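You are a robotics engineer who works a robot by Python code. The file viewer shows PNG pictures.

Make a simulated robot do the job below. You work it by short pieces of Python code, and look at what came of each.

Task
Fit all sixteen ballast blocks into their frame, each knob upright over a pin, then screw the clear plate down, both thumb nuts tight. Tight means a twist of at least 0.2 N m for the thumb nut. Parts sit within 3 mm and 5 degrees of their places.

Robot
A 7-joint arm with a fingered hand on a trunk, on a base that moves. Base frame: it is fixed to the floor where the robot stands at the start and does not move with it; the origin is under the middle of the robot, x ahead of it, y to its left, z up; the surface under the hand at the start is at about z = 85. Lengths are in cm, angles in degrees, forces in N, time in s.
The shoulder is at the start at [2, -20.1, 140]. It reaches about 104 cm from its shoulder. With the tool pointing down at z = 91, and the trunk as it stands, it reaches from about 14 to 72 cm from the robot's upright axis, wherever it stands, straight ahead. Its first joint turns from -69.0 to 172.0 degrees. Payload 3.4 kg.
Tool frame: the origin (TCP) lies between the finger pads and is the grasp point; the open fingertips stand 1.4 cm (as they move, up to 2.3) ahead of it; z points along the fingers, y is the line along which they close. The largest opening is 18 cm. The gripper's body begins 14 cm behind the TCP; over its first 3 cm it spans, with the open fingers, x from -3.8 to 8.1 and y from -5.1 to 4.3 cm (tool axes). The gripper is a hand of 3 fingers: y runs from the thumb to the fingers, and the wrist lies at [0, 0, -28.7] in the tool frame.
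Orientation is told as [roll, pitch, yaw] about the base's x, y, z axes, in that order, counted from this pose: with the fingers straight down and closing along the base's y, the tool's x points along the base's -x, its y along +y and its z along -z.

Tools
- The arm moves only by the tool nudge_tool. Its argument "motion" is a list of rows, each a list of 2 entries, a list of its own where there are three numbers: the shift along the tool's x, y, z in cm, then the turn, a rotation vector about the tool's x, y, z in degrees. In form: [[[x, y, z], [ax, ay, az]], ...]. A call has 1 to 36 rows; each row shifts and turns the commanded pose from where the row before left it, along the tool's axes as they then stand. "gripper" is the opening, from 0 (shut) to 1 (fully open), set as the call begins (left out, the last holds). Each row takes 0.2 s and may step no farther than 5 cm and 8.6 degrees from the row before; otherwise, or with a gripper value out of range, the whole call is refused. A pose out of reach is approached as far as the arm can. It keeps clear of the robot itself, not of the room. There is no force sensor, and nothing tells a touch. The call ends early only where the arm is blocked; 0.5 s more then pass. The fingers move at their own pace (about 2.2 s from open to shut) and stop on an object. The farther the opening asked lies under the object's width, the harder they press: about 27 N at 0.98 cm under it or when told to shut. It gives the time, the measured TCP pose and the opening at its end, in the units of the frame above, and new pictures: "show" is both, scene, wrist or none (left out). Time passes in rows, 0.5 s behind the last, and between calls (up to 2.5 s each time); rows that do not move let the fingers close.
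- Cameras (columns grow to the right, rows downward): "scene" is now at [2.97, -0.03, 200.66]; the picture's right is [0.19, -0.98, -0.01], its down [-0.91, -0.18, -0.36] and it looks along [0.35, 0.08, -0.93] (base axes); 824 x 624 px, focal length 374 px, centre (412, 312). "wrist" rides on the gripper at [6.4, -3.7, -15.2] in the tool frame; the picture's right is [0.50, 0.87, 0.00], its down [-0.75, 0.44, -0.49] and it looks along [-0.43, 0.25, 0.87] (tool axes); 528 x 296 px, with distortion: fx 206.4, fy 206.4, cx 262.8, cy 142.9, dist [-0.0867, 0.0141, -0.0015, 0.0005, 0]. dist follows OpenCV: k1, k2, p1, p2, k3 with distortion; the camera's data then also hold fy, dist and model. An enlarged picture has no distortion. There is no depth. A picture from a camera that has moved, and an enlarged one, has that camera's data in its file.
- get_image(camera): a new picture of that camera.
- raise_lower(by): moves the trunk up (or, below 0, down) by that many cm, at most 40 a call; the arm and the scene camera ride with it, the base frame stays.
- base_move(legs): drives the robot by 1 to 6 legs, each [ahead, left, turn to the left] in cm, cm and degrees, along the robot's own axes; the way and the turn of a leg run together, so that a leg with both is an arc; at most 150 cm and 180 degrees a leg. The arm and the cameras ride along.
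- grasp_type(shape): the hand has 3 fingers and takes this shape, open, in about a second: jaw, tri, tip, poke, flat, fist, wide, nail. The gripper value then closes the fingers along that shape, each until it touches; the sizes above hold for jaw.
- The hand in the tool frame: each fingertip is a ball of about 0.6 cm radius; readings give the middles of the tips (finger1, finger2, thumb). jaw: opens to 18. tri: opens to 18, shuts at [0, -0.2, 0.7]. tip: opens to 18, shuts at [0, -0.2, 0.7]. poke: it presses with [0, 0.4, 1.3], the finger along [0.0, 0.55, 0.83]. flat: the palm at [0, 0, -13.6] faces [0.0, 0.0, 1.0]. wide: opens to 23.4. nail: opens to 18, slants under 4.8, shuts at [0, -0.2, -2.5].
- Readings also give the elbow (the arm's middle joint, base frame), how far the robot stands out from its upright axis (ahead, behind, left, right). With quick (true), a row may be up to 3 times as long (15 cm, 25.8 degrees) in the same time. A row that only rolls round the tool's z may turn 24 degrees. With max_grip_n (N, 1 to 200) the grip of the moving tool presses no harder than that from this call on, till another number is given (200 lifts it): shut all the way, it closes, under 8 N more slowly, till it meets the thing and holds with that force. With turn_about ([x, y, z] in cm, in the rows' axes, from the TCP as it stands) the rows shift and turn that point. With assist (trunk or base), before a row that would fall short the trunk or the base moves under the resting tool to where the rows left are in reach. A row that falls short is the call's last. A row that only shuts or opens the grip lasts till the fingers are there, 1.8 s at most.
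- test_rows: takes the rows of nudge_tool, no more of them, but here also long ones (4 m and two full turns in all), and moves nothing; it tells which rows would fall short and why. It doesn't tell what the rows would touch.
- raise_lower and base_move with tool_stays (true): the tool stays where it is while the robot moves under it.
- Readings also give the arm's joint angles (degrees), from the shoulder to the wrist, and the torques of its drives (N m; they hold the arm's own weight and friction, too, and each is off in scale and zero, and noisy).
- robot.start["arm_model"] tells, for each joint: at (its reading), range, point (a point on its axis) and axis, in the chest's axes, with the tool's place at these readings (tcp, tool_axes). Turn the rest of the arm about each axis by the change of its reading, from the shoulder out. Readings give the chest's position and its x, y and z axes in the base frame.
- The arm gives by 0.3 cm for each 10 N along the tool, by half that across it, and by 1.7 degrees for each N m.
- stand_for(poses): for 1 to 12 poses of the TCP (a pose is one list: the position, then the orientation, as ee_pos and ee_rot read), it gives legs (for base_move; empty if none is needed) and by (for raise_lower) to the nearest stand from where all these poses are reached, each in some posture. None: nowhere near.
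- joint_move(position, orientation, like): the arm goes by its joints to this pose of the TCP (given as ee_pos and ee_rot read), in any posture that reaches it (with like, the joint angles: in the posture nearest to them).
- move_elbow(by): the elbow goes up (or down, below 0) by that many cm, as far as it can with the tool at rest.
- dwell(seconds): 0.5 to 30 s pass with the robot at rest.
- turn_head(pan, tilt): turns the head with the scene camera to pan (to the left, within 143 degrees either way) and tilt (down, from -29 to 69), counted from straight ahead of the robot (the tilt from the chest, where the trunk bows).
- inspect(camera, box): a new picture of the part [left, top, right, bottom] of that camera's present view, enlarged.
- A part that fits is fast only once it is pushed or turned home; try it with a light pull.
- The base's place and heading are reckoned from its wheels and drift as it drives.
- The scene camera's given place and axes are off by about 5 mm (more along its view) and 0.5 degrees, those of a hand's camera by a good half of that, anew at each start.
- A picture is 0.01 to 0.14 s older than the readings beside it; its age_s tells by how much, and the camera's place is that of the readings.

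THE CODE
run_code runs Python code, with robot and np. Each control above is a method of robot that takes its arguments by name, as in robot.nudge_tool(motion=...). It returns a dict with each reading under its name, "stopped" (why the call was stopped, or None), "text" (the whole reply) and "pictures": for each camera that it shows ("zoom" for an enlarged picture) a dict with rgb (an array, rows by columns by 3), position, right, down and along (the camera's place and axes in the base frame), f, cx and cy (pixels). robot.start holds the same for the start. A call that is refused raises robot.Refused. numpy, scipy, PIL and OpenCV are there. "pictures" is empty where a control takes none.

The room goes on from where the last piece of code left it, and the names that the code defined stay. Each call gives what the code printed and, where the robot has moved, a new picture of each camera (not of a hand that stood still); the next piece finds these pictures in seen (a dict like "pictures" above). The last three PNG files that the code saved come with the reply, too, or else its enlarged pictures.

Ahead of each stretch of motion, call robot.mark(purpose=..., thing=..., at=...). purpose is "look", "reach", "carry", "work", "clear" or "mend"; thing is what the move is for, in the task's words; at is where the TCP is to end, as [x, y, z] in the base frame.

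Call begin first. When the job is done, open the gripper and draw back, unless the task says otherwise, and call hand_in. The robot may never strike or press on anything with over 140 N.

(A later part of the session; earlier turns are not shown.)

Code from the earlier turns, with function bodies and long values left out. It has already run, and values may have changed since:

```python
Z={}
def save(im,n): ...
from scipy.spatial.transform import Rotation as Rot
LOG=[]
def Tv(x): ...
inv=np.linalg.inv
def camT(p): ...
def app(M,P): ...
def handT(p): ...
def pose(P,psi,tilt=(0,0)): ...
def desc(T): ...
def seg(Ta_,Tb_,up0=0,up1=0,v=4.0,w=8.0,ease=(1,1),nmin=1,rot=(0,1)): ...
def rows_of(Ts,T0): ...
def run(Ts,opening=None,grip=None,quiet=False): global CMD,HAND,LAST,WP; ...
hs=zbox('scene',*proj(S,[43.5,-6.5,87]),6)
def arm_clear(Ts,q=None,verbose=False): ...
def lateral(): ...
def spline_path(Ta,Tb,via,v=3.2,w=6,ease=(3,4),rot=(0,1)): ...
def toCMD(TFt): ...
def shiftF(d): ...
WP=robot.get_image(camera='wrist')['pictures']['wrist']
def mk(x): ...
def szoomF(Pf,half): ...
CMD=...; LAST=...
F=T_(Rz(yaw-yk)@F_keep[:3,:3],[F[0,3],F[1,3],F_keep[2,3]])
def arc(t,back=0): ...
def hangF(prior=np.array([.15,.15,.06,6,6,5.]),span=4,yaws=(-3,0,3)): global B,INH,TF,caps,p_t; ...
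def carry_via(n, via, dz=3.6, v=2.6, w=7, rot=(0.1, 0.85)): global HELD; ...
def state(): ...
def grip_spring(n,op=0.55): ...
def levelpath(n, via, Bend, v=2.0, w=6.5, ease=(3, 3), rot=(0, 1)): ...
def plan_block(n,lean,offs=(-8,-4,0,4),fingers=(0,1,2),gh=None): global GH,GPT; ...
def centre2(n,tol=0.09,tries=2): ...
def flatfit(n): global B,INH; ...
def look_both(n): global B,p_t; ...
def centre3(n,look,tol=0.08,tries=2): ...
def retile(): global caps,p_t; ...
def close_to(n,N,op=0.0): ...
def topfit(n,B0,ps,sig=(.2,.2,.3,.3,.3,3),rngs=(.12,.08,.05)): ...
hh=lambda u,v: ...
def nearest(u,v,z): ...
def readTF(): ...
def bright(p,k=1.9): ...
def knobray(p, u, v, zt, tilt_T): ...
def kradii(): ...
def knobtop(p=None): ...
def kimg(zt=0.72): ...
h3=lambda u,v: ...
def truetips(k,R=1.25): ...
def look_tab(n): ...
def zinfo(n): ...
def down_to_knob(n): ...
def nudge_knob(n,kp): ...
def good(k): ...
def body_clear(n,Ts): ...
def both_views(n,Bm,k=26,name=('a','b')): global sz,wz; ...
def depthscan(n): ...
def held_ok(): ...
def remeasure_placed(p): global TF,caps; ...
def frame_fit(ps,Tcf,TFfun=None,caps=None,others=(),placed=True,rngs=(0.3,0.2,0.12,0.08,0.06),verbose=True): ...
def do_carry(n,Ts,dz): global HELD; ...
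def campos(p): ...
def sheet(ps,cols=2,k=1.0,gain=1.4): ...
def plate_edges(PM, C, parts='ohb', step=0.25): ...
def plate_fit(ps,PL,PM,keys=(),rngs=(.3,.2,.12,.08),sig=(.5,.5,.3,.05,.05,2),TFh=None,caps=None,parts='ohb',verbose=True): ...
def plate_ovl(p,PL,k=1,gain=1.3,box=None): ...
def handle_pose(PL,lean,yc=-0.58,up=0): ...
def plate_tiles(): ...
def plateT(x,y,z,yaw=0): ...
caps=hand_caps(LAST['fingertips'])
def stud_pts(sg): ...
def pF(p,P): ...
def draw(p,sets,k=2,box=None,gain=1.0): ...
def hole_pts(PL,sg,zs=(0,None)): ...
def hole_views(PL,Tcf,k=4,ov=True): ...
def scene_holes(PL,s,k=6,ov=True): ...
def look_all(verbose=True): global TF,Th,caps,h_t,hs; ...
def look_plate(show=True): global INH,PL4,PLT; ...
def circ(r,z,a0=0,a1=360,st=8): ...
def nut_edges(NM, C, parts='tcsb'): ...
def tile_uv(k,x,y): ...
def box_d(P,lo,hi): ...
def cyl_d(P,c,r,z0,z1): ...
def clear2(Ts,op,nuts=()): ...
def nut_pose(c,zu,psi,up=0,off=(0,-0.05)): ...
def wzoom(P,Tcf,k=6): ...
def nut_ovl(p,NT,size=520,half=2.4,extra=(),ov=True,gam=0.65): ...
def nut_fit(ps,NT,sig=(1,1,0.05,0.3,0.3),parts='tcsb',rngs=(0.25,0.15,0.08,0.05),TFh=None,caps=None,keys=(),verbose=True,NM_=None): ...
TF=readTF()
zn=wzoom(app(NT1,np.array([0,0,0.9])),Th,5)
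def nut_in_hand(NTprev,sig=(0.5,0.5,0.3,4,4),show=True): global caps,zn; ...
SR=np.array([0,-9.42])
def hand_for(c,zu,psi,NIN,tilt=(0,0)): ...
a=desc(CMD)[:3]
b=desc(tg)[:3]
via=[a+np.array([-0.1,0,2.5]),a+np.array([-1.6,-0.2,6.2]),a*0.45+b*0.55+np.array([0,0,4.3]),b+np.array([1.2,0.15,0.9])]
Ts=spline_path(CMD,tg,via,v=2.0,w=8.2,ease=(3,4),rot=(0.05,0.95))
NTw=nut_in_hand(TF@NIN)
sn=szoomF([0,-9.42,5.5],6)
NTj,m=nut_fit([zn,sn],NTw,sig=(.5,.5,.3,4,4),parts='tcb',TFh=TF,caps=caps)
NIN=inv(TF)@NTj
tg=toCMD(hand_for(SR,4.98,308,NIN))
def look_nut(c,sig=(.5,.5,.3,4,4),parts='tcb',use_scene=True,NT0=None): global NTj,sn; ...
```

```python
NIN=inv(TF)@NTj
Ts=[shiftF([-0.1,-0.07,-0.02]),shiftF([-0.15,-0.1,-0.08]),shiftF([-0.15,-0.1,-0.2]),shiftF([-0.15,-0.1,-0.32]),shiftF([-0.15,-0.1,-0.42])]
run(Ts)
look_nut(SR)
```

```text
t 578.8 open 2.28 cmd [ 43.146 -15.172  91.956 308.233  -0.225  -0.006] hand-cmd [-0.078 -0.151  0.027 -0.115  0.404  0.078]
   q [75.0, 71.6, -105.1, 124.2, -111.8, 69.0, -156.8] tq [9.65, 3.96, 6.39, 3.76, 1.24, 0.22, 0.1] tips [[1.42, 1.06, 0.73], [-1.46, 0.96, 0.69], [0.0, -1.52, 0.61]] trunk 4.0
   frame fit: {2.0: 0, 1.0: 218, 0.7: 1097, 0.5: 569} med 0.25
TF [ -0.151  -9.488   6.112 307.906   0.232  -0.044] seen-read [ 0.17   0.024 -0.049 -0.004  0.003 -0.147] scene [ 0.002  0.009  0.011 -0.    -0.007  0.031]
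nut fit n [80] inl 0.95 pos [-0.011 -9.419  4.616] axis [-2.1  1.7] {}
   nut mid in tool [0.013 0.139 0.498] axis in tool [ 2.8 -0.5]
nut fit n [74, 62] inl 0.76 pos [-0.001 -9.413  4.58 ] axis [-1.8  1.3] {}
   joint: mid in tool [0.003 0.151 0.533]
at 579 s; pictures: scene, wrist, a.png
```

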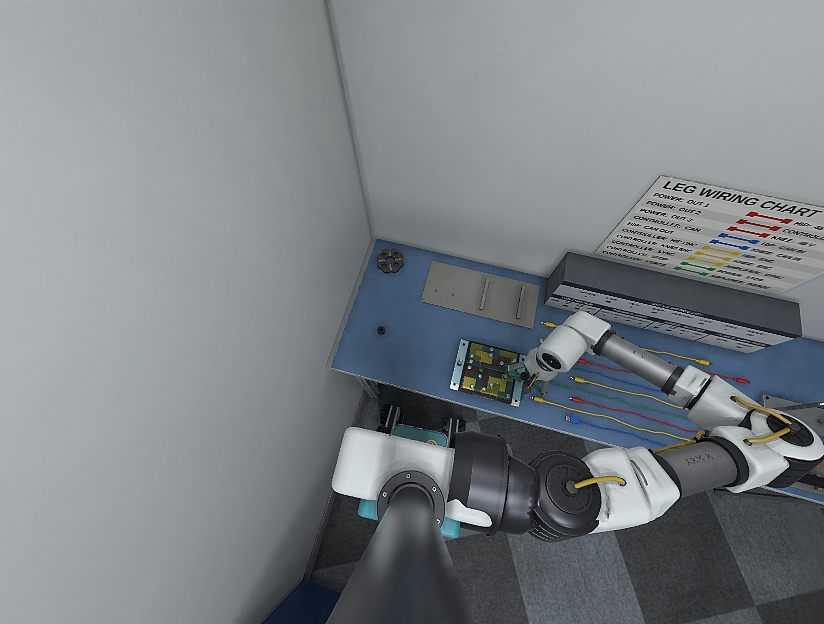

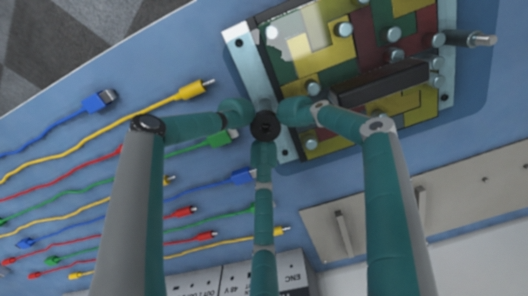

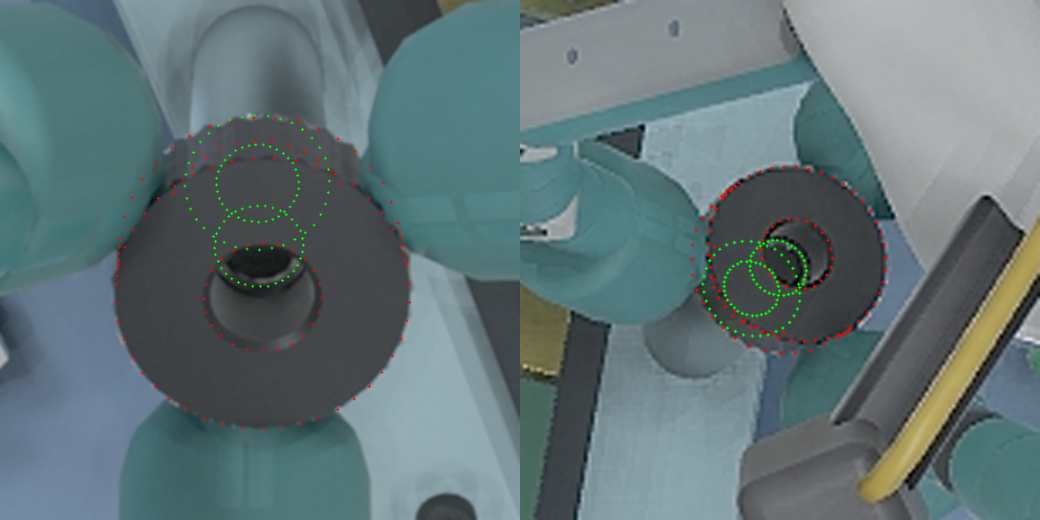

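```python
NIN=inv(TF)@NTj
Ts=[shiftF([0.04,0.02,-0.1]),shiftF([0.08,0.03,-0.2]),shiftF([0.09,0.03,-0.28])]
run(Ts)
look_nut(SR)
```

```text
t 579.8 open 2.29 cmd [ 43.236 -15.141  91.676 308.233  -0.225  -0.006] hand-cmd [ 0.107 -0.037 -0.118 -0.195  0.38   0.044]
   q [74.8, 71.3, -105.1, 123.7, -111.8, 68.8, -156.9] tq [9.96, 2.41, 6.86, 2.79, 0.9, -0.43, 0.16] tips [[1.36, 0.87, 0.55], [-1.46, 0.96, 0.69], [0.05, -1.56, 0.62]] trunk 4.0
   frame fit: {2.0: 0, 1.0: 213, 0.7: 1070, 0.5: 540} med 0.23
TF [ -0.063  -9.453   5.915 307.923   0.214   0.007] seen-read [-0.018 -0.084  0.179  0.093  0.01  -0.061] scene [ 0.004  0.002  0.012 -0.001 -0.008  0.021]
nut fit n [77] inl 0.91 pos [ 0.042 -9.369  4.414] axis [-1.9 -1.2] {}
   nut mid in tool [0.004 0.095 0.502] axis in tool [ 0.3 -2.1]
nut fit n [68, 58] inl 0.8 pos [ 0.045 -9.399  4.409] axis [-2.   0.1] {}
   joint: mid in tool [-0.003  0.091  0.507]
at 580 s; pictures: scene, wrist, a.png
```

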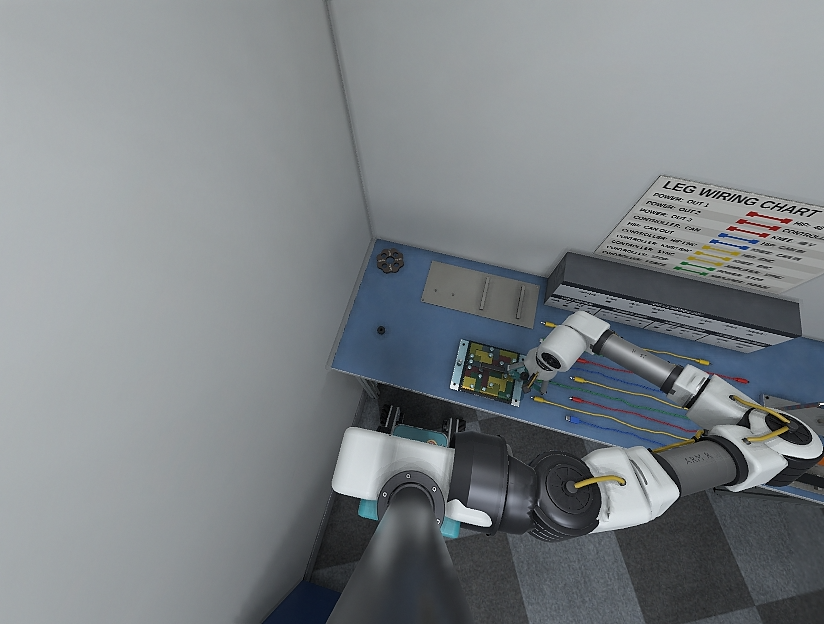

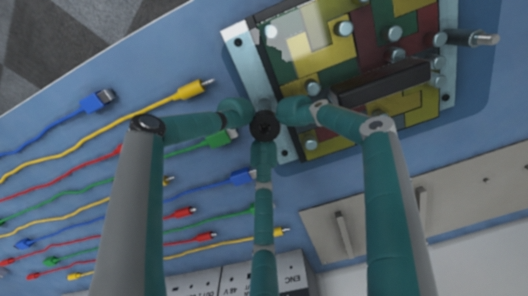

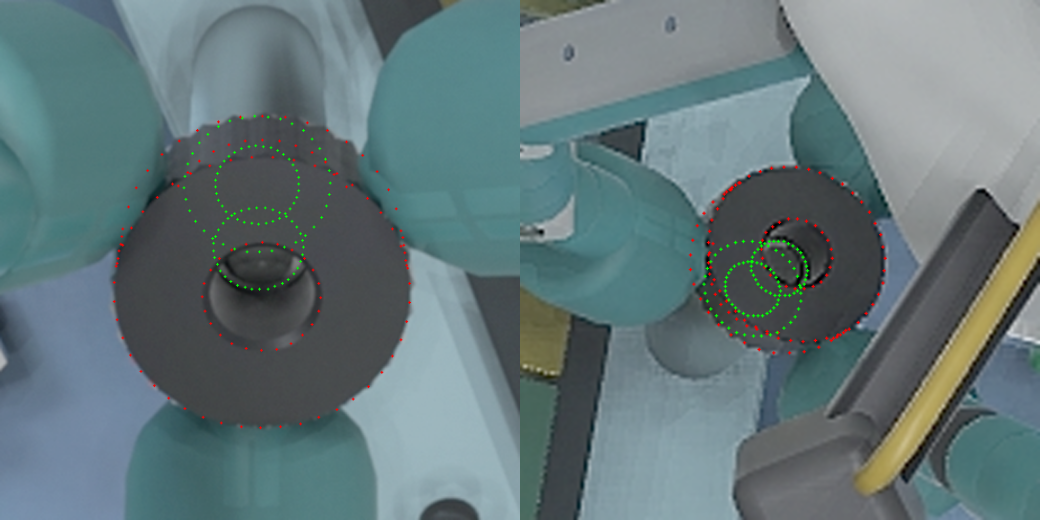

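```python
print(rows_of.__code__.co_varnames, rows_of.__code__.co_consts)
def run2(Ts,opening=None,grip=None,quick=False,quiet=False):
    global CMD,LAST,WP,HAND
    kw={}
    if opening is not None: kw['gripper']=float(opening)/18.0
    if grip is not None: kw['max_grip_n']=float(grip)
    if quick: kw['quick']=True
    rows=[];prev=CMD
    for T in Ts:
        D=inv(prev)@T; rows.append([[float(v) for v in D[:3,3]],[float(v) for v in np.degrees(Rot.from_matrix(D[:3,:3]).as_rotvec())]]); prev=T
    r=robot.nudge_tool(motion=rows,**kw)
    CMD=Ts[-1].copy(); LAST=r; LOG.append(r)
    if r['stopped']: print('STOPPED',r['text'])
    WP=robot.get_image(camera='wrist')['pictures']['wrist']; HAND=handT(WP)
    if not quiet:
        d=desc(HAND)-desc(CMD); d[3]=(d[3]+180)%360-180
        print('t',r['time_s'],'open',r['opening'],'cmd',np.round(desc(CMD),2),'hand-cmd',np.round(d,2)); print('   q',r['joint angles'],'tq',r['joint torques'],'tips',r['fingertips'],'lat',lateral())
    return r
def axis_cmd(c):
    # commanded base-frame xy of the stud's axis, from the seen hand pose
    return (CMD[:3,3]+F[:3,:3]@(np.array([c[0],c[1],TF[2,3]])-TF[:3,3]))[:2]
def helix(p0,deg,dz,off0,off1,w=22,ease=(2,2),dz_first=0.0,tilt=None):
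    d0=desc(CMD); tl=d0[4:6] if tilt is None else np.array(tilt)
    n=max(1,int(np.ceil(abs(deg)/w+(ease[0]+ease[1])/2)))
    wt=np.ones(n)
    for i in range(min(ease[0],n)): wt[i]=min(wt[i],(i+1)/(ease[0]+1))
    for i in range(min(ease[1],n)): wt[n-1-i]=min(wt[n-1-i],(i+1)/(ease[1]+1))
    s=np.cumsum(wt)/wt.sum(); Ts=[]
    start=CMD[:3,3]+CMD[:3,:3]@np.array([off0[0],off0[1],0])
    for i,u in enumerate(s):
        b=min(1,(i+1)/3)
        T=pose(np.zeros(3),d0[3]-deg*u,tuple(d0[4:6]*(1-b)+tl*b))
        off=np.array(off0)*(1-b)+np.array(off1)*b
        ctr=np.r_[start[:2]*(1-b)+np.array(p0)*b,start[2]+dz*u+dz_first*b]
        T[:3,3]=ctr-T[:3,:3]@np.array([off[0],off[1],0]); Ts.append(T)
    return Ts
PITCH=0.125
p0=axis_cmd(SR); print(p0)
Ts=helix(p0,318,-PITCH*318/360,(0,0.08),(0,0.07),dz_first=-0.08)
for T in Ts: print(np.round(desc(T),3))
print(arm_clear(Ts),clear2(Ts,2.4))
```

```text
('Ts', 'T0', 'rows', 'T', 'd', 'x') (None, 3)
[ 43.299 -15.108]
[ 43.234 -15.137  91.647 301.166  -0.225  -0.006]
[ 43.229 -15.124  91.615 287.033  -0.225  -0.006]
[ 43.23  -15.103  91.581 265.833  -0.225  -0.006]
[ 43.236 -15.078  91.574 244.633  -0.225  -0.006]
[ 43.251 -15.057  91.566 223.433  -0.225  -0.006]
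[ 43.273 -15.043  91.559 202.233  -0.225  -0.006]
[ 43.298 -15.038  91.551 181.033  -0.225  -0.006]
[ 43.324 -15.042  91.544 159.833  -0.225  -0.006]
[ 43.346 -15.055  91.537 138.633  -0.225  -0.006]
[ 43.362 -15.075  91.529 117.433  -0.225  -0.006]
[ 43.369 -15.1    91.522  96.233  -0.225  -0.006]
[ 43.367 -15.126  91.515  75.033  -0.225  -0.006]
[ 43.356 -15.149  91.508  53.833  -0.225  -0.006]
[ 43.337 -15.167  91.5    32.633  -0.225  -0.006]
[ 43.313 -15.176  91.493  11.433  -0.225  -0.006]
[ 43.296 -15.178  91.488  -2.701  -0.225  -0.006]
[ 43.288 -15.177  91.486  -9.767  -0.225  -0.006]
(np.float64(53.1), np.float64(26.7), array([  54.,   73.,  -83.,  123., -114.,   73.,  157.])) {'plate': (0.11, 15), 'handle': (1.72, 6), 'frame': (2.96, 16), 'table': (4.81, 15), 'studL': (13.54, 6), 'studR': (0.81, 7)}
at 580 s; pictures: none, as the robot has not moved
```

```python
robot.mark(purpose='work',thing='right thumb nut',at=[float(x) for x in Ts[-1][:3,3]])
try:
    run2(Ts); QUICK=False
except robot.Refused as e:
    print('refused',e); run2(Ts,quick=True); QUICK=True
look_nut(SR)
```

```text
t 583.7 open 2.38 cmd [ 43.29 -15.18  91.49  -9.77  -0.22  -0.01] hand-cmd [-0.02 -0.11 -0.01 -0.05 -0.07  0.32]
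   q [53.4, 71.7, -80.8, 123.5, -114.3, 75.6, 157.9] tq [8.91, 6.02, 6.37, 4.07, 1.11, -0.24, 0.14] tips [[1.36, 0.87, 0.55], [-1.35, 0.87, 0.57], [0.05, -1.56, 0.62]] lat [-0.07  0.08 -0.05]
   frame fit: {2.0: 0, 1.0: 202, 0.7: 0, 0.5: 376} med 0.19
TF [  0.053  -9.421   5.767 -10.036  -0.097   0.249] seen-read [ 0.174  0.049  0.109 -0.009  0.165 -0.122] scene [-0.01   0.008  0.008 -0.    -0.009  0.02 ]
nut fit n [73] inl 0.85 pos [ 0.012 -9.384  4.326] axis [-1.3 -1.3] {}
   nut mid in tool [0.064 0.003 0.442] axis in tool [ 1.2 -1.7]
nut fit n [71, 9] inl 0.8 pos [ 0.043 -9.383  4.278] axis [-1.6 -0.8] {}
   joint: mid in tool [0.041 0.017 0.49 ]
at 584 s; pictures: scene, wrist, a.png
```

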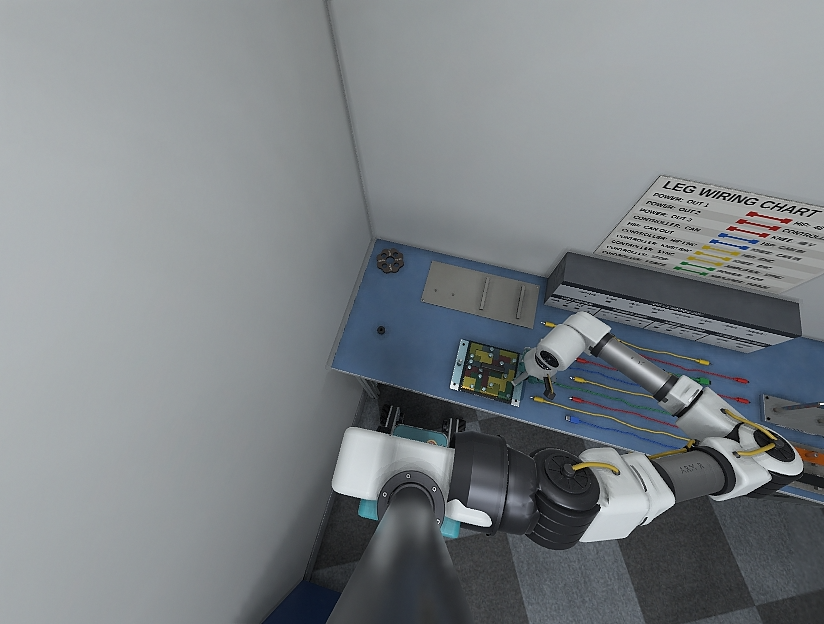

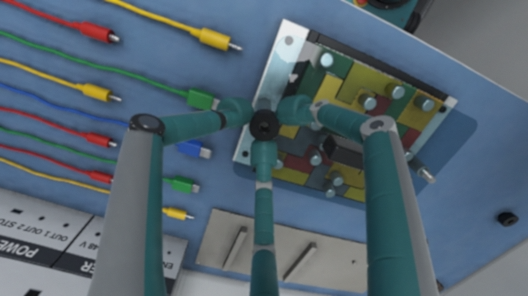

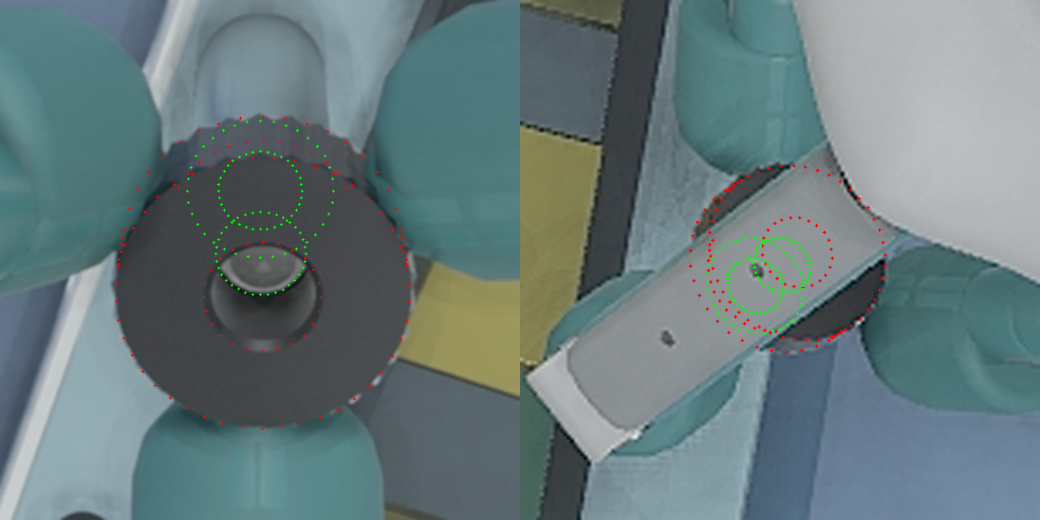

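```python
ZU=4.29
p0=axis_cmd(SR)*0.5+p0*0.5
dz=(ZU+1.68)-TF[2,3]
Ts=[CMD.copy()]+helix(p0,-318,dz,(0,0.07),(0,0.04),w=23.5,ease=(1,2))
print(len(Ts),dz,clear2(Ts,3.4),max(abs(np.diff(np.unwrap([np.radians(desc(T)[3]) for T in Ts]))))*57.3)
t0=LAST['time_s']
run2(Ts,opening=3.4)
print('took',LAST['time_s']-t0)
NTs=Tv(np.r_[SR,ZU,0,0,0])
look_nut(SR,NT0=NTs,sig=(.3,.3,.3,2,2))
```

```text
17 0.20270405486570642 {'plate': (0.14, 0), 'handle': (1.23, 9), 'frame': (2.99, 0), 'table': (4.85, 0), 'studL': (13.09, 9), 'studR': (1.29, 4)} 21.932649953303127
t 588.5 open 3.5 cmd [ 43.24 -15.17  91.69 308.23  -0.22  -0.01] hand-cmd [ 0.07 -0.   -0.18 -0.24  0.4   0.17]
   q [74.0, 71.2, -104.5, 123.5, -112.0, 68.9, -156.9] tq [12.0, 3.32, 7.21, 2.62, 0.81, 0.0, 0.08] tips [[1.93, 1.2, 0.72], [-2.06, 1.22, 0.66], [0.02, -2.27, 0.68]] lat [-0.07  0.03 -0.02]
took 4.7999999999999545
   frame fit: {2.0: 0, 1.0: 281, 0.7: 0, 0.5: 482} med 0.17
TF [  0.012  -9.465   5.789 307.832   0.174   0.01 ] seen-read [ 0.092 -0.106  0.099  0.049 -0.052 -0.181] scene [-0.006  0.009  0.009 -0.001 -0.01   0.018]
nut fit n [92] inl 0.9 pos [-0.006 -9.4    4.351] axis [-1.1  0.7] {}
   nut mid in tool [0.084 0.017 0.438] axis in tool [ 1.4 -0.3]
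nut fit n [78, 65] inl 0.72 pos [ 0.042 -9.402  4.271] axis [-1.3 -0.3] {}
   joint: mid in tool [0.04  0.041 0.519]
at 589 s; pictures: scene, wrist, a.png
```

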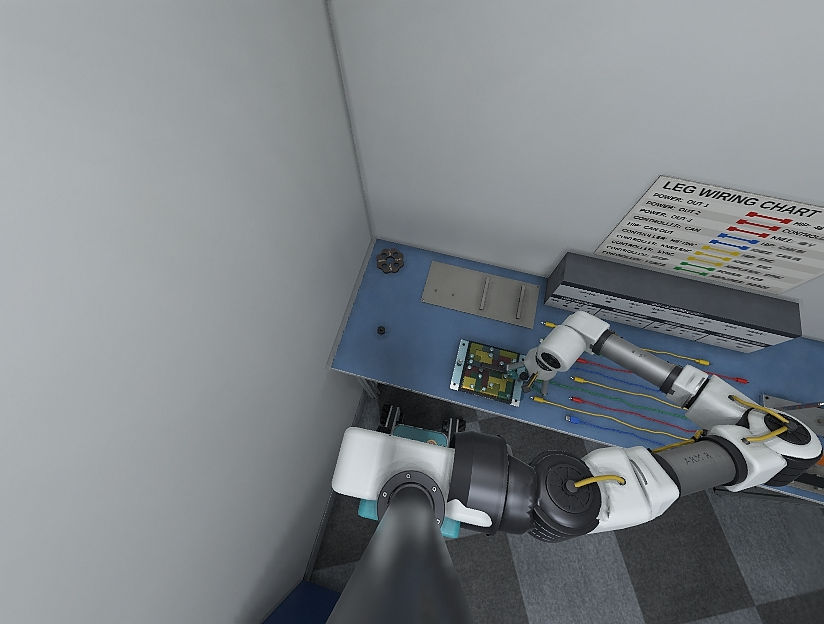

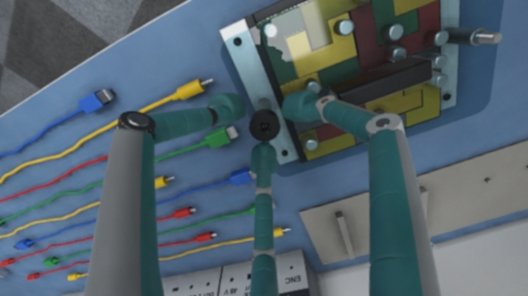

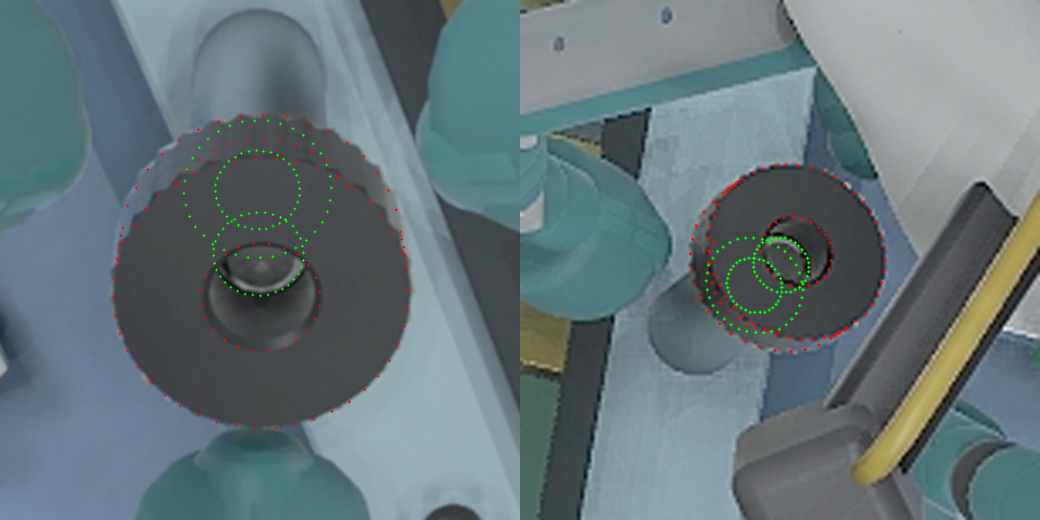

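```python
p0=axis_cmd(SR)
t0=LAST['time_s']
Ts=[CMD.copy()]+helix(p0,318,-PITCH*318/360,(0,0.04),(0,0.04),w=23.5,ease=(2,2))
run2(Ts,opening=0,grip=10)
print('took',LAST['time_s']-t0,len(Ts))
ZU-=0.11
look_nut(SR,NT0=Tv(np.r_[SR,ZU,0,0,0]),sig=(.3,.3,.3,1,1))
```

```text
t 593.3 open 2.29 cmd [ 43.22 -15.16  91.58  -9.77  -0.22  -0.01] hand-cmd [ 0.13 -0.08 -0.12  0.13  0.23  0.19]
   q [54.0, 72.1, -81.4, 123.6, -114.1, 75.2, 157.6] tq [10.26, 7.87, 7.29, 2.64, 0.75, 0.27, 0.17] tips [[1.48, 0.95, 0.69], [-1.48, 0.88, 0.73], [0.09, -1.57, 0.52]] lat [-0.08  0.02 -0.09]
took 4.7999999999999545 17
   frame fit: {2.0: 0, 1.0: 197, 0.7: 0, 0.5: 412} med 0.19
TF [ 0.018 -9.481  5.646 -9.87   0.052  0.156] seen-read [ 0.063 -0.054  0.01  -0.026  0.014 -0.093] scene [-0.009  0.002  0.008 -0.    -0.01   0.002]
nut fit n [78] inl 0.86 pos [ 0.006 -9.407  4.223] axis [-1.6 -0.5] {}
   nut mid in tool [0.049 0.059 0.423] axis in tool [ 1.6 -0.7]
nut fit n [74, 11] inl 0.72 pos [ 0.033 -9.411  4.16 ] axis [-1.5  0.5] {}
   joint: mid in tool [0.022 0.076 0.486]
at 593 s; pictures: scene, wrist, a.png
```

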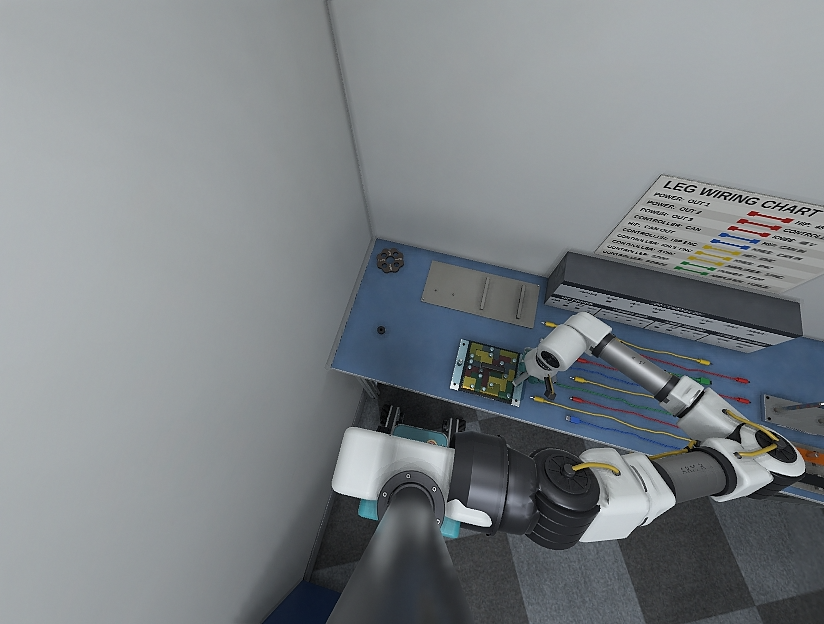

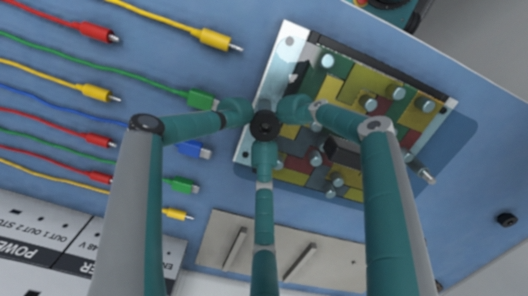

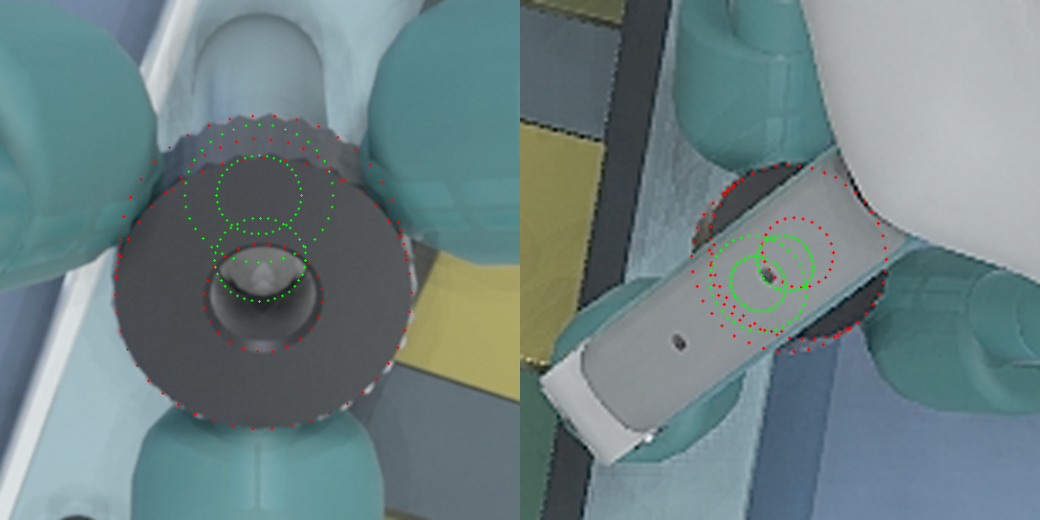

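```python
def back(c,ZU,deg=318,hgt=1.68,op=3.4,p0_=None):
    global p0
    p0=axis_cmd(c)*0.5+p0*0.5 if p0_ is None else p0_
    dz=(ZU+hgt)-TF[2,3]
    Ts=[CMD.copy()]+helix(p0,-deg,dz,(0,0.04),(0,0.04),w=23.5,ease=(1,2))
    run2(Ts,opening=op)
def fwd(c,deg=318,grip=10,w=23.5,ease=(2,2)):
    global p0
    Ts=[CMD.copy()]+helix(p0,deg,-PITCH*deg/360,(0,0.04),(0,0.04),w=w,ease=ease)
    run2(Ts,opening=0,grip=grip)
ZU=4.18
back(SR,ZU)
look_nut(SR,NT0=Tv(np.r_[SR,ZU,0,0,0]),sig=(.3,.3,.3,1,1))
e=np.linalg.norm(TF[:2,3]-SR)
assert e<0.25 and abs(NTj[2,3]-ZU)<0.12
p0=axis_cmd(SR)
fwd(SR); ZU-=0.11
look_nut(SR,NT0=Tv(np.r_[SR,ZU,0,0,0]),sig=(.3,.3,.3,1,1))
```

```text
t 598.1 open 3.27 cmd [ 43.18 -15.14  91.79 308.23  -0.22  -0.01] hand-cmd [ 0.11 -0.08 -0.34  0.12  0.35  0.12]
   q [74.2, 71.3, -104.5, 123.7, -111.9, 69.0, -157.1] tq [11.37, 3.07, 6.64, 2.45, 0.77, -0.05, 0.03] tips [[2.1, 1.2, 0.71], [-2.01, 1.2, 0.68], [-0.03, -2.23, 0.85]] lat [0.01 0.03 0.03]
   frame fit: {2.0: 0, 1.0: 280, 0.7: 0, 0.5: 479} med 0.18
TF [ -0.059  -9.438   5.772 308.118   0.171   0.017] seen-read [ 0.041 -0.029  0.144 -0.031 -0.003 -0.131] scene [-0.001  0.006  0.008 -0.001 -0.01   0.011]
nut fit n [92] inl 0.8 pos [ 0.009 -9.398  4.208] axis [-0.9  0.3] {}
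   nut mid in tool [0.003 0.068 0.564] axis in tool [ 1.  -0.5]
nut fit n [78, 66] inl 0.69 pos [ 0.049 -9.41   4.125] axis [-0.8 -0.2] {}
   joint: mid in tool [-0.04   0.089  0.647]
t 602.7 open 2.17 cmd [ 43.23 -15.16  91.68  -9.77  -0.22  -0.01] hand-cmd [ 0.09 -0.14 -0.39  0.04  0.15  0.31]
   q [53.5, 71.7, -81.3, 123.4, -114.4, 75.2, 157.9] tq [11.09, 6.08, 8.26, 4.39, 1.25, -0.54, 0.19] tips [[1.46, 0.75, 0.63], [-1.47, 0.9, 0.61], [-0.01, -1.45, 0.7]] lat [0.08 0.04 0.01]
   frame fit: {2.0: 0, 1.0: 194, 0.7: 0, 0.5: 405} med 0.18
TF [-0.017 -9.501  5.594 -9.998 -0.012  0.28 ] seen-read [ 0.045 -0.012  0.125 -0.064  0.026 -0.084] scene [-0.     0.008  0.01  -0.001 -0.009  0.018]
nut fit n [78] inl 0.81 pos [ 0.007 -9.399  4.094] axis [-0.9 -0.6] {}
   nut mid in tool [0.006 0.093 0.499] axis in tool [ 1.1 -0.8]
nut fit n [69, 13] inl 0.8 pos [ 0.04  -9.392  4.046] axis [-1.4 -0.5] {}
   joint: mid in tool [-0.017  0.106  0.547]
at 603 s; pictures: scene, wrist, a.png
```

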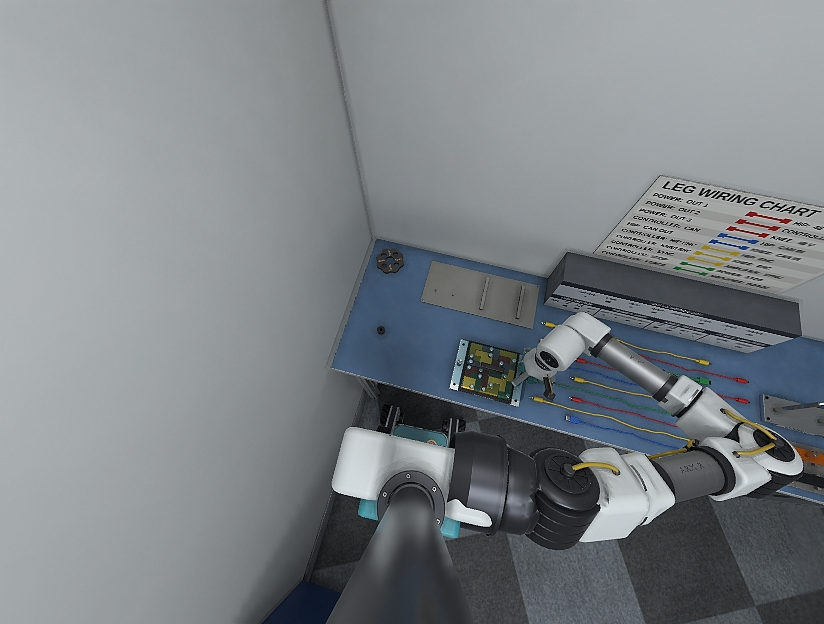

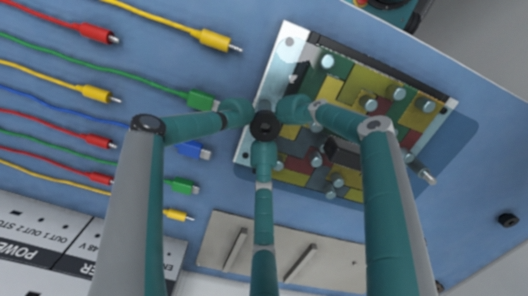

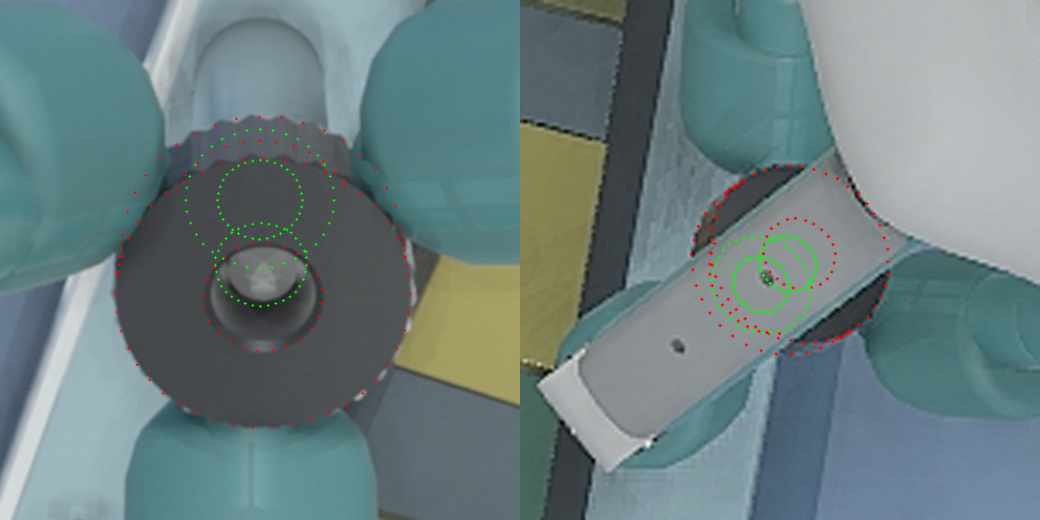

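```python
ZU=4.07
back(SR,ZU,hgt=1.8)
look_nut(SR,NT0=Tv(np.r_[SR,ZU,0,0,0]),sig=(.3,.3,.3,1,1))
e=np.linalg.norm(TF[:2,3]-SR)
assert e<0.25 and abs(NTj[2,3]-ZU)<0.12 and TF[2,3]-ZU<1.95
p0=axis_cmd(SR)
fwd(SR,deg=318,grip=14,ease=(2,5)); ZU-=0.11
look_nut(SR,NT0=Tv(np.r_[SR,ZU,0,0,0]),sig=(.3,.3,.3,1,1))
```

```text
t 607.5 open 3.4 cmd [ 43.21 -15.12  91.96 308.23  -0.22  -0.01] hand-cmd [ 0.14 -0.16 -0.27 -0.02  0.26  0.33]
   q [73.2, 71.1, -103.4, 123.3, -111.8, 69.3, -157.4] tq [11.86, 4.08, 7.27, 2.64, 0.77, -0.03, 0.09] tips [[1.95, 1.04, 0.78], [-2.01, 1.13, 0.68], [0.02, -2.32, 0.71]] lat [ 0.07 -0.03 -0.02]
   frame fit: {2.0: 0, 1.0: 289, 0.7: 0, 0.5: 482} med 0.18
TF [  0.049  -9.436   5.852 308.065   0.104   0.216] seen-read [ 0.082  0.034 -0.016  0.056  0.019 -0.136] scene [-0.001  0.003  0.01  -0.001 -0.008  0.021]
nut fit n [91] inl 0.86 pos [ 0.    -9.399  4.114] axis [-0.9  0.5] {}
   nut mid in tool [ 0.074 -0.022  0.739] axis in tool [ 1.2 -0.6]
nut fit n [78, 65] inl 0.67 pos [ 0.024 -9.415  4.034] axis [-0.1  0.4] {}
   joint: mid in tool [ 0.035 -0.002  0.818]
t 613.0 open 2.2 cmd [ 43.16 -15.14  91.85  -9.77  -0.22  -0.01] hand-cmd [ 0.29 -0.03 -0.2  -0.16  0.29  0.33]
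   q [52.9, 71.9, -80.4, 123.5, -114.2, 75.3, 157.6] tq [10.07, 8.3, 7.31, 4.61, 1.42, 0.28, 0.11] tips [[1.43, 0.75, 0.71], [-1.37, 0.92, 0.71], [-0.03, -1.63, 0.57]] lat [0.07 0.11 0.03]
   frame fit: {2.0: 0, 1.0: 206, 0.7: 0, 0.5: 394} med 0.17
TF [  0.014  -9.427   5.749 -10.039   0.139   0.293] seen-read [-0.048 -0.062 -0.073  0.094  0.034 -0.088] scene [-0.005  0.004  0.009 -0.    -0.01   0.008]
nut fit n [64] inl 0.84 pos [ 0.002 -9.379  3.981] axis [-0.9 -1.5] {}
   nut mid in tool [0.026 0.016 0.769] axis in tool [ 0.9 -1.5]
nut fit n [62, 8] inl 0.83 pos [ 0.033 -9.364  3.93 ] axis [-1.2 -1.8] {}
   joint: mid in tool [0.002 0.03  0.82 ]
at 613 s; pictures: scene, wrist, a.png
```

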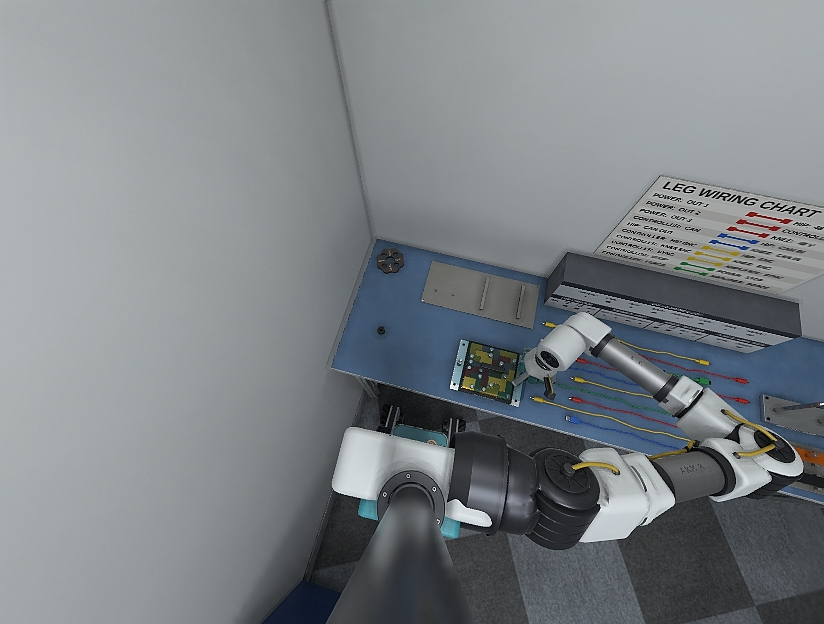

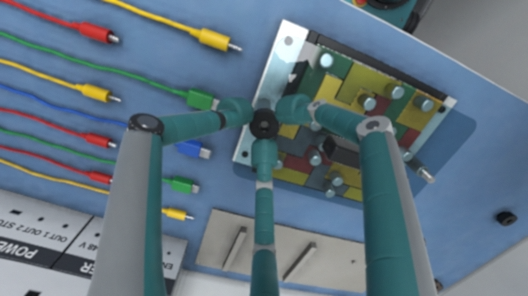

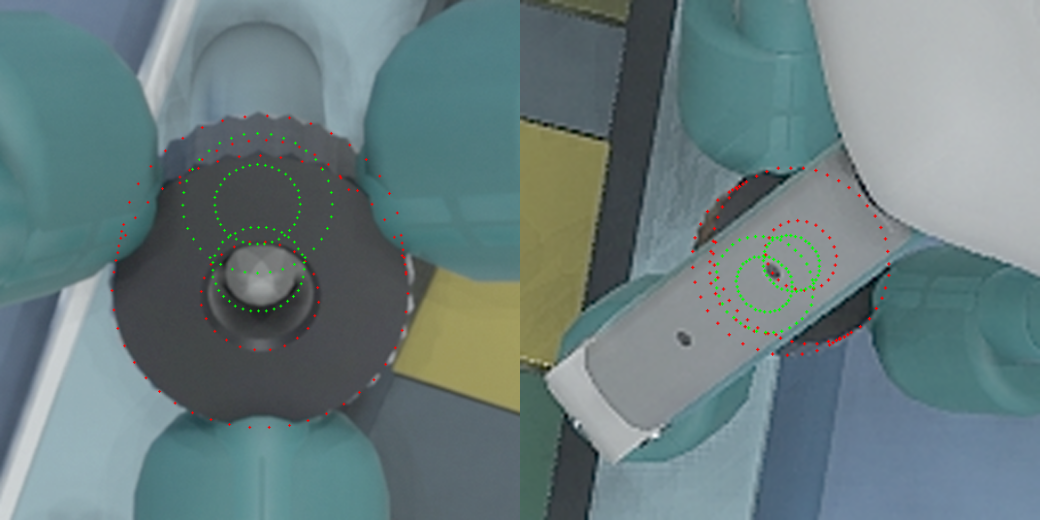

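```python
ZU=3.96
back(SR,ZU,hgt=1.72)
look_nut(SR,NT0=Tv(np.r_[SR,ZU,0,0,0]),sig=(.3,.3,.3,1,1))
e=np.linalg.norm(TF[:2,3]-SR)
assert e<0.25 and abs(NTj[2,3]-ZU)<0.12 and 1.5<TF[2,3]-ZU<1.9
p0=axis_cmd(SR)
def turn_on(deg,grip=None,w=14,first=False):
    Ts=([CMD.copy()] if first else [])+helix(p0,deg,-PITCH*deg/360,(0,0.04),(0,0.04),w=w,ease=(1,1))
    run2(Ts,opening=0 if (first or grip) else None,grip=grip)
    return float(np.mean(lateral()))
tot=0
for i,deg in enumerate((90,60,60,60)):
    l=turn_on(deg,grip=14 if i==0 else None,first=(i==0)); tot+=deg
    print('   total',tot,'mean lat',round(l,2))
    if abs(l)>0.2 or LAST['joint torques'][6]>0.3: break
look_nut(SR,NT0=Tv(np.r_[SR,ZU-tot/360*PITCH,0,0,0]),sig=(.3,.3,.3,1,1))
```

```text
t 617.9 open 3.23 cmd [ 43.12 -15.15  91.78 308.23  -0.22  -0.01] hand-cmd [ 0.2  -0.09 -0.04  0.23  0.28  0.17]
   q [73.1, 71.4, -103.1, 123.6, -111.8, 69.6, -157.5] tq [11.64, 3.82, 7.25, 2.85, 0.79, -0.05, 0.08] tips [[1.99, 1.12, 0.84], [-1.9, 1.21, 0.78], [-0.04, -2.28, 0.85]] lat [0.03 0.1  0.04]
   frame fit: {2.0: 0, 1.0: 282, 0.7: 0, 0.5: 473} med 0.17
TF [  0.     -9.473   5.825 308.187   0.087   0.133] seen-read [ 0.069 -0.047 -0.09  -0.067 -0.013 -0.063] scene [-0.001  0.003  0.009 -0.001 -0.01   0.015]
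nut fit n [92] inl 0.82 pos [-0.006 -9.389  4.004] axis [-0.6  0. ] {}
   nut mid in tool [0.075 0.04  0.822] axis in tool [ 0.6 -0.5]
nut fit n [76, 65] inl 0.7 pos [ 0.028 -9.403  3.922] axis [-0.2 -0.4] {}
   joint: mid in tool [0.034 0.059 0.903]
t 620.9 open 2.17 cmd [ 43.1  -15.06  91.75 218.23  -0.22  -0.01] hand-cmd [ 0.17 -0.1  -0.14  0.22  0.2   0.23]
   q [68.7, 71.6, -98.1, 123.8, -112.5, 71.1, -67.8] tq [11.11, 5.36, 7.88, 3.12, 0.83, 0.37, 0.12] tips [[1.51, 0.85, 0.7], [-1.34, 0.85, 0.66], [0.05, -1.46, 0.61]] lat [ 0.02  0.07 -0.05]
   total 90 mean lat 0.01
t 622.7 open 2.18 cmd [ 43.14 -15.06  91.73 158.23  -0.22  -0.01] hand-cmd [ 0.3   0.01 -0.18 -0.05  0.26  0.22]
   q [64.5, 71.6, -93.6, 123.3, -112.8, 72.0, -8.5] tq [11.4, 7.02, 7.48, 3.0, 1.0, 0.58, 0.04] tips [[1.51, 0.87, 0.67], [-1.42, 0.8, 0.68], [0.05, -1.46, 0.61]] lat [ 0.   -0.02 -0.05]
   total 150 mean lat -0.02
t 624.5 open 2.18 cmd [ 43.16 -15.09  91.71  98.23  -0.22  -0.01] hand-cmd [ 0.41 -0.04 -0.23  0.05  0.19 -0.  ]
   q [61.3, 71.9, -89.9, 123.6, -113.5, 73.0, 51.1] tq [10.48, 7.61, 7.06, 3.59, 1.06, 1.02, 0.15] tips [[1.55, 0.75, 0.74], [-1.37, 0.94, 0.73], [0.05, -1.46, 0.61]] lat [ 0.13  0.13 -0.05]
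   total 210 mean lat 0.07
t 626.3 open 2.12 cmd [ 43.15 -15.12  91.68  38.23  -0.22  -0.01] hand-cmd [ 0.01 -0.26 -0.12  0.13  0.01  0.42]
   q [58.4, 72.2, -86.4, 123.9, -113.6, 74.2, 110.5] tq [13.43, 6.2, 9.31, 3.73, 1.01, -0.9, 0.28] tips [[1.3, 0.36, 0.57], [-1.17, 1.44, 0.78], [0.03, -1.6, 0.72]] lat [ 0.34  0.66 -0.03]
   total 270 mean lat 0.32
   frame fit: {2.0: 0, 1.0: 278, 0.7: 0, 0.5: 814} med 0.16
TF [-0.178 -9.571  5.785 38.102 -0.13   0.301] seen-read [ 0.06  -0.007  0.043 -0.05   0.086 -0.186] scene [-0.001  0.008  0.007 -0.001 -0.008  0.007]
nut fit n [60] inl 0.9 pos [-0.002 -9.367  3.832] axis [0.6 0.1] {}
   nut mid in tool [-0.279  0.045  0.951] axis in tool [-0.2 -0.2]
nut fit n [56, 64] inl 0.73 pos [ 0.01  -9.419  3.921] axis [0.1 0.5] {}
   joint: mid in tool [-0.254  0.008  0.863]
at 626 s; pictures: scene, wrist, a.png
```

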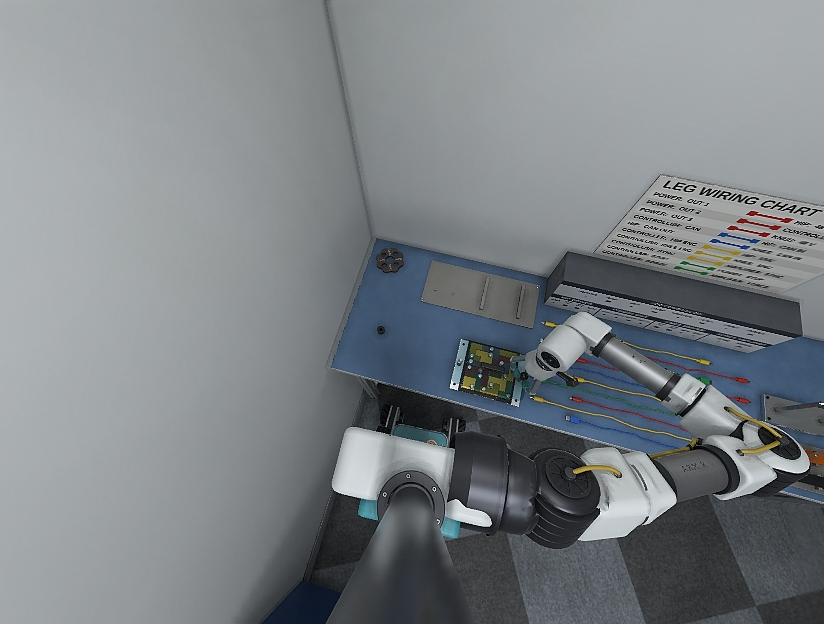

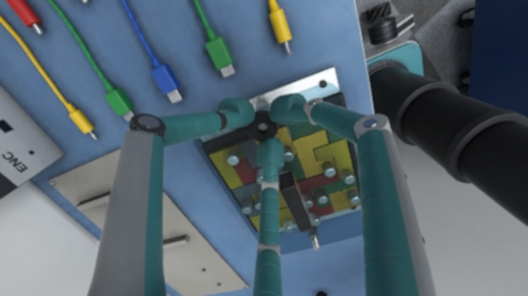

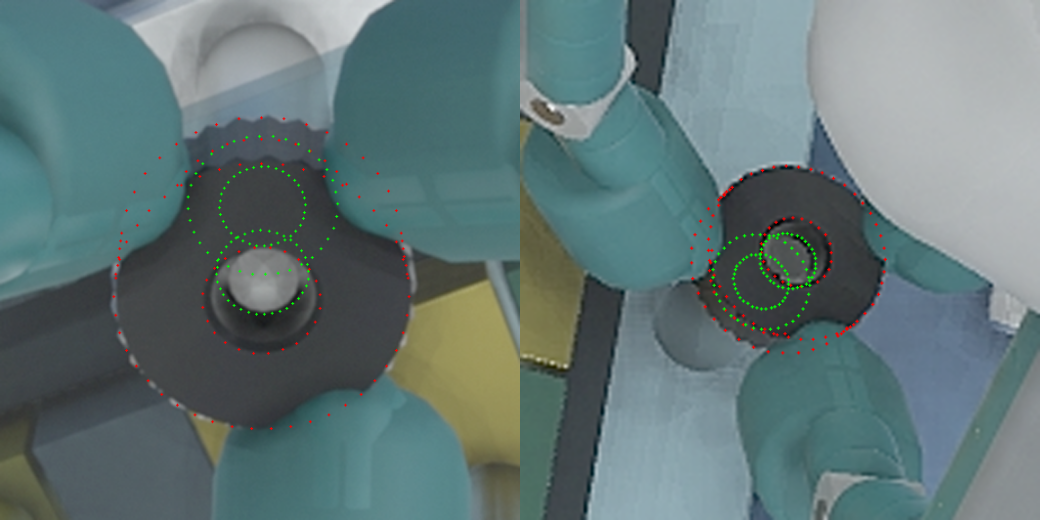

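```python
Z['tR0']=zn
def tighten(deg,grip=None,w=7):
    Ts=helix(p0,deg,0,(0,0.04),(0,0.04),w=w,ease=(1,1))
    run2(Ts,opening=0 if grip else None,grip=grip)
tighten(20)
tq=[LAST['joint torques'][6]]
look_nut(SR,NT0=Tv(np.r_[SR,3.88,0,0,0]),sig=(.3,.3,.05,1,1))
Z['tR1']=zn
```

```text
t 627.8 open 1.11 cmd [ 43.13 -15.13  91.68  18.23  -0.22  -0.01] hand-cmd [ 0.68 -0.44 -0.03 -0.51 -0.21 -0.09]
   q [56.8, 72.0, -84.0, 124.0, -114.1, 75.2, 131.1] tq [7.99, 2.92, 5.22, 7.74, 3.6, -0.97, 0.12] tips [[-0.89, 0.07, -0.09], [-0.67, -1.02, 0.19], [0.05, -1.16, 0.75]] lat [-0.51 -1.22 -0.05]
   frame fit: {2.0: 0, 1.0: 276, 0.7: 0, 0.5: 277} med 0.31
TF [ 0.344 -9.677  5.95  17.474 -0.406 -0.04 ] seen-read [-0.075  0.08   0.115 -0.036  0.012 -0.022] scene [-0.012 -0.001  0.007 -0.    -0.01  -0.02 ]
nut fit n [28] inl 0.93 pos [ 0.003 -9.312  3.899] axis [ 0.3 -1.9] {}
   nut mid in tool [0.219 0.425 1.05 ] axis in tool [ 0.4 -2.3]
nut fit n [19, 24] inl 0.74 pos [ 0.089 -9.492  3.897] axis [-4.3  9.4] {}
   joint: mid in tool [0.209 0.44  1.067]
at 628 s; pictures: scene, wrist, a.png
```

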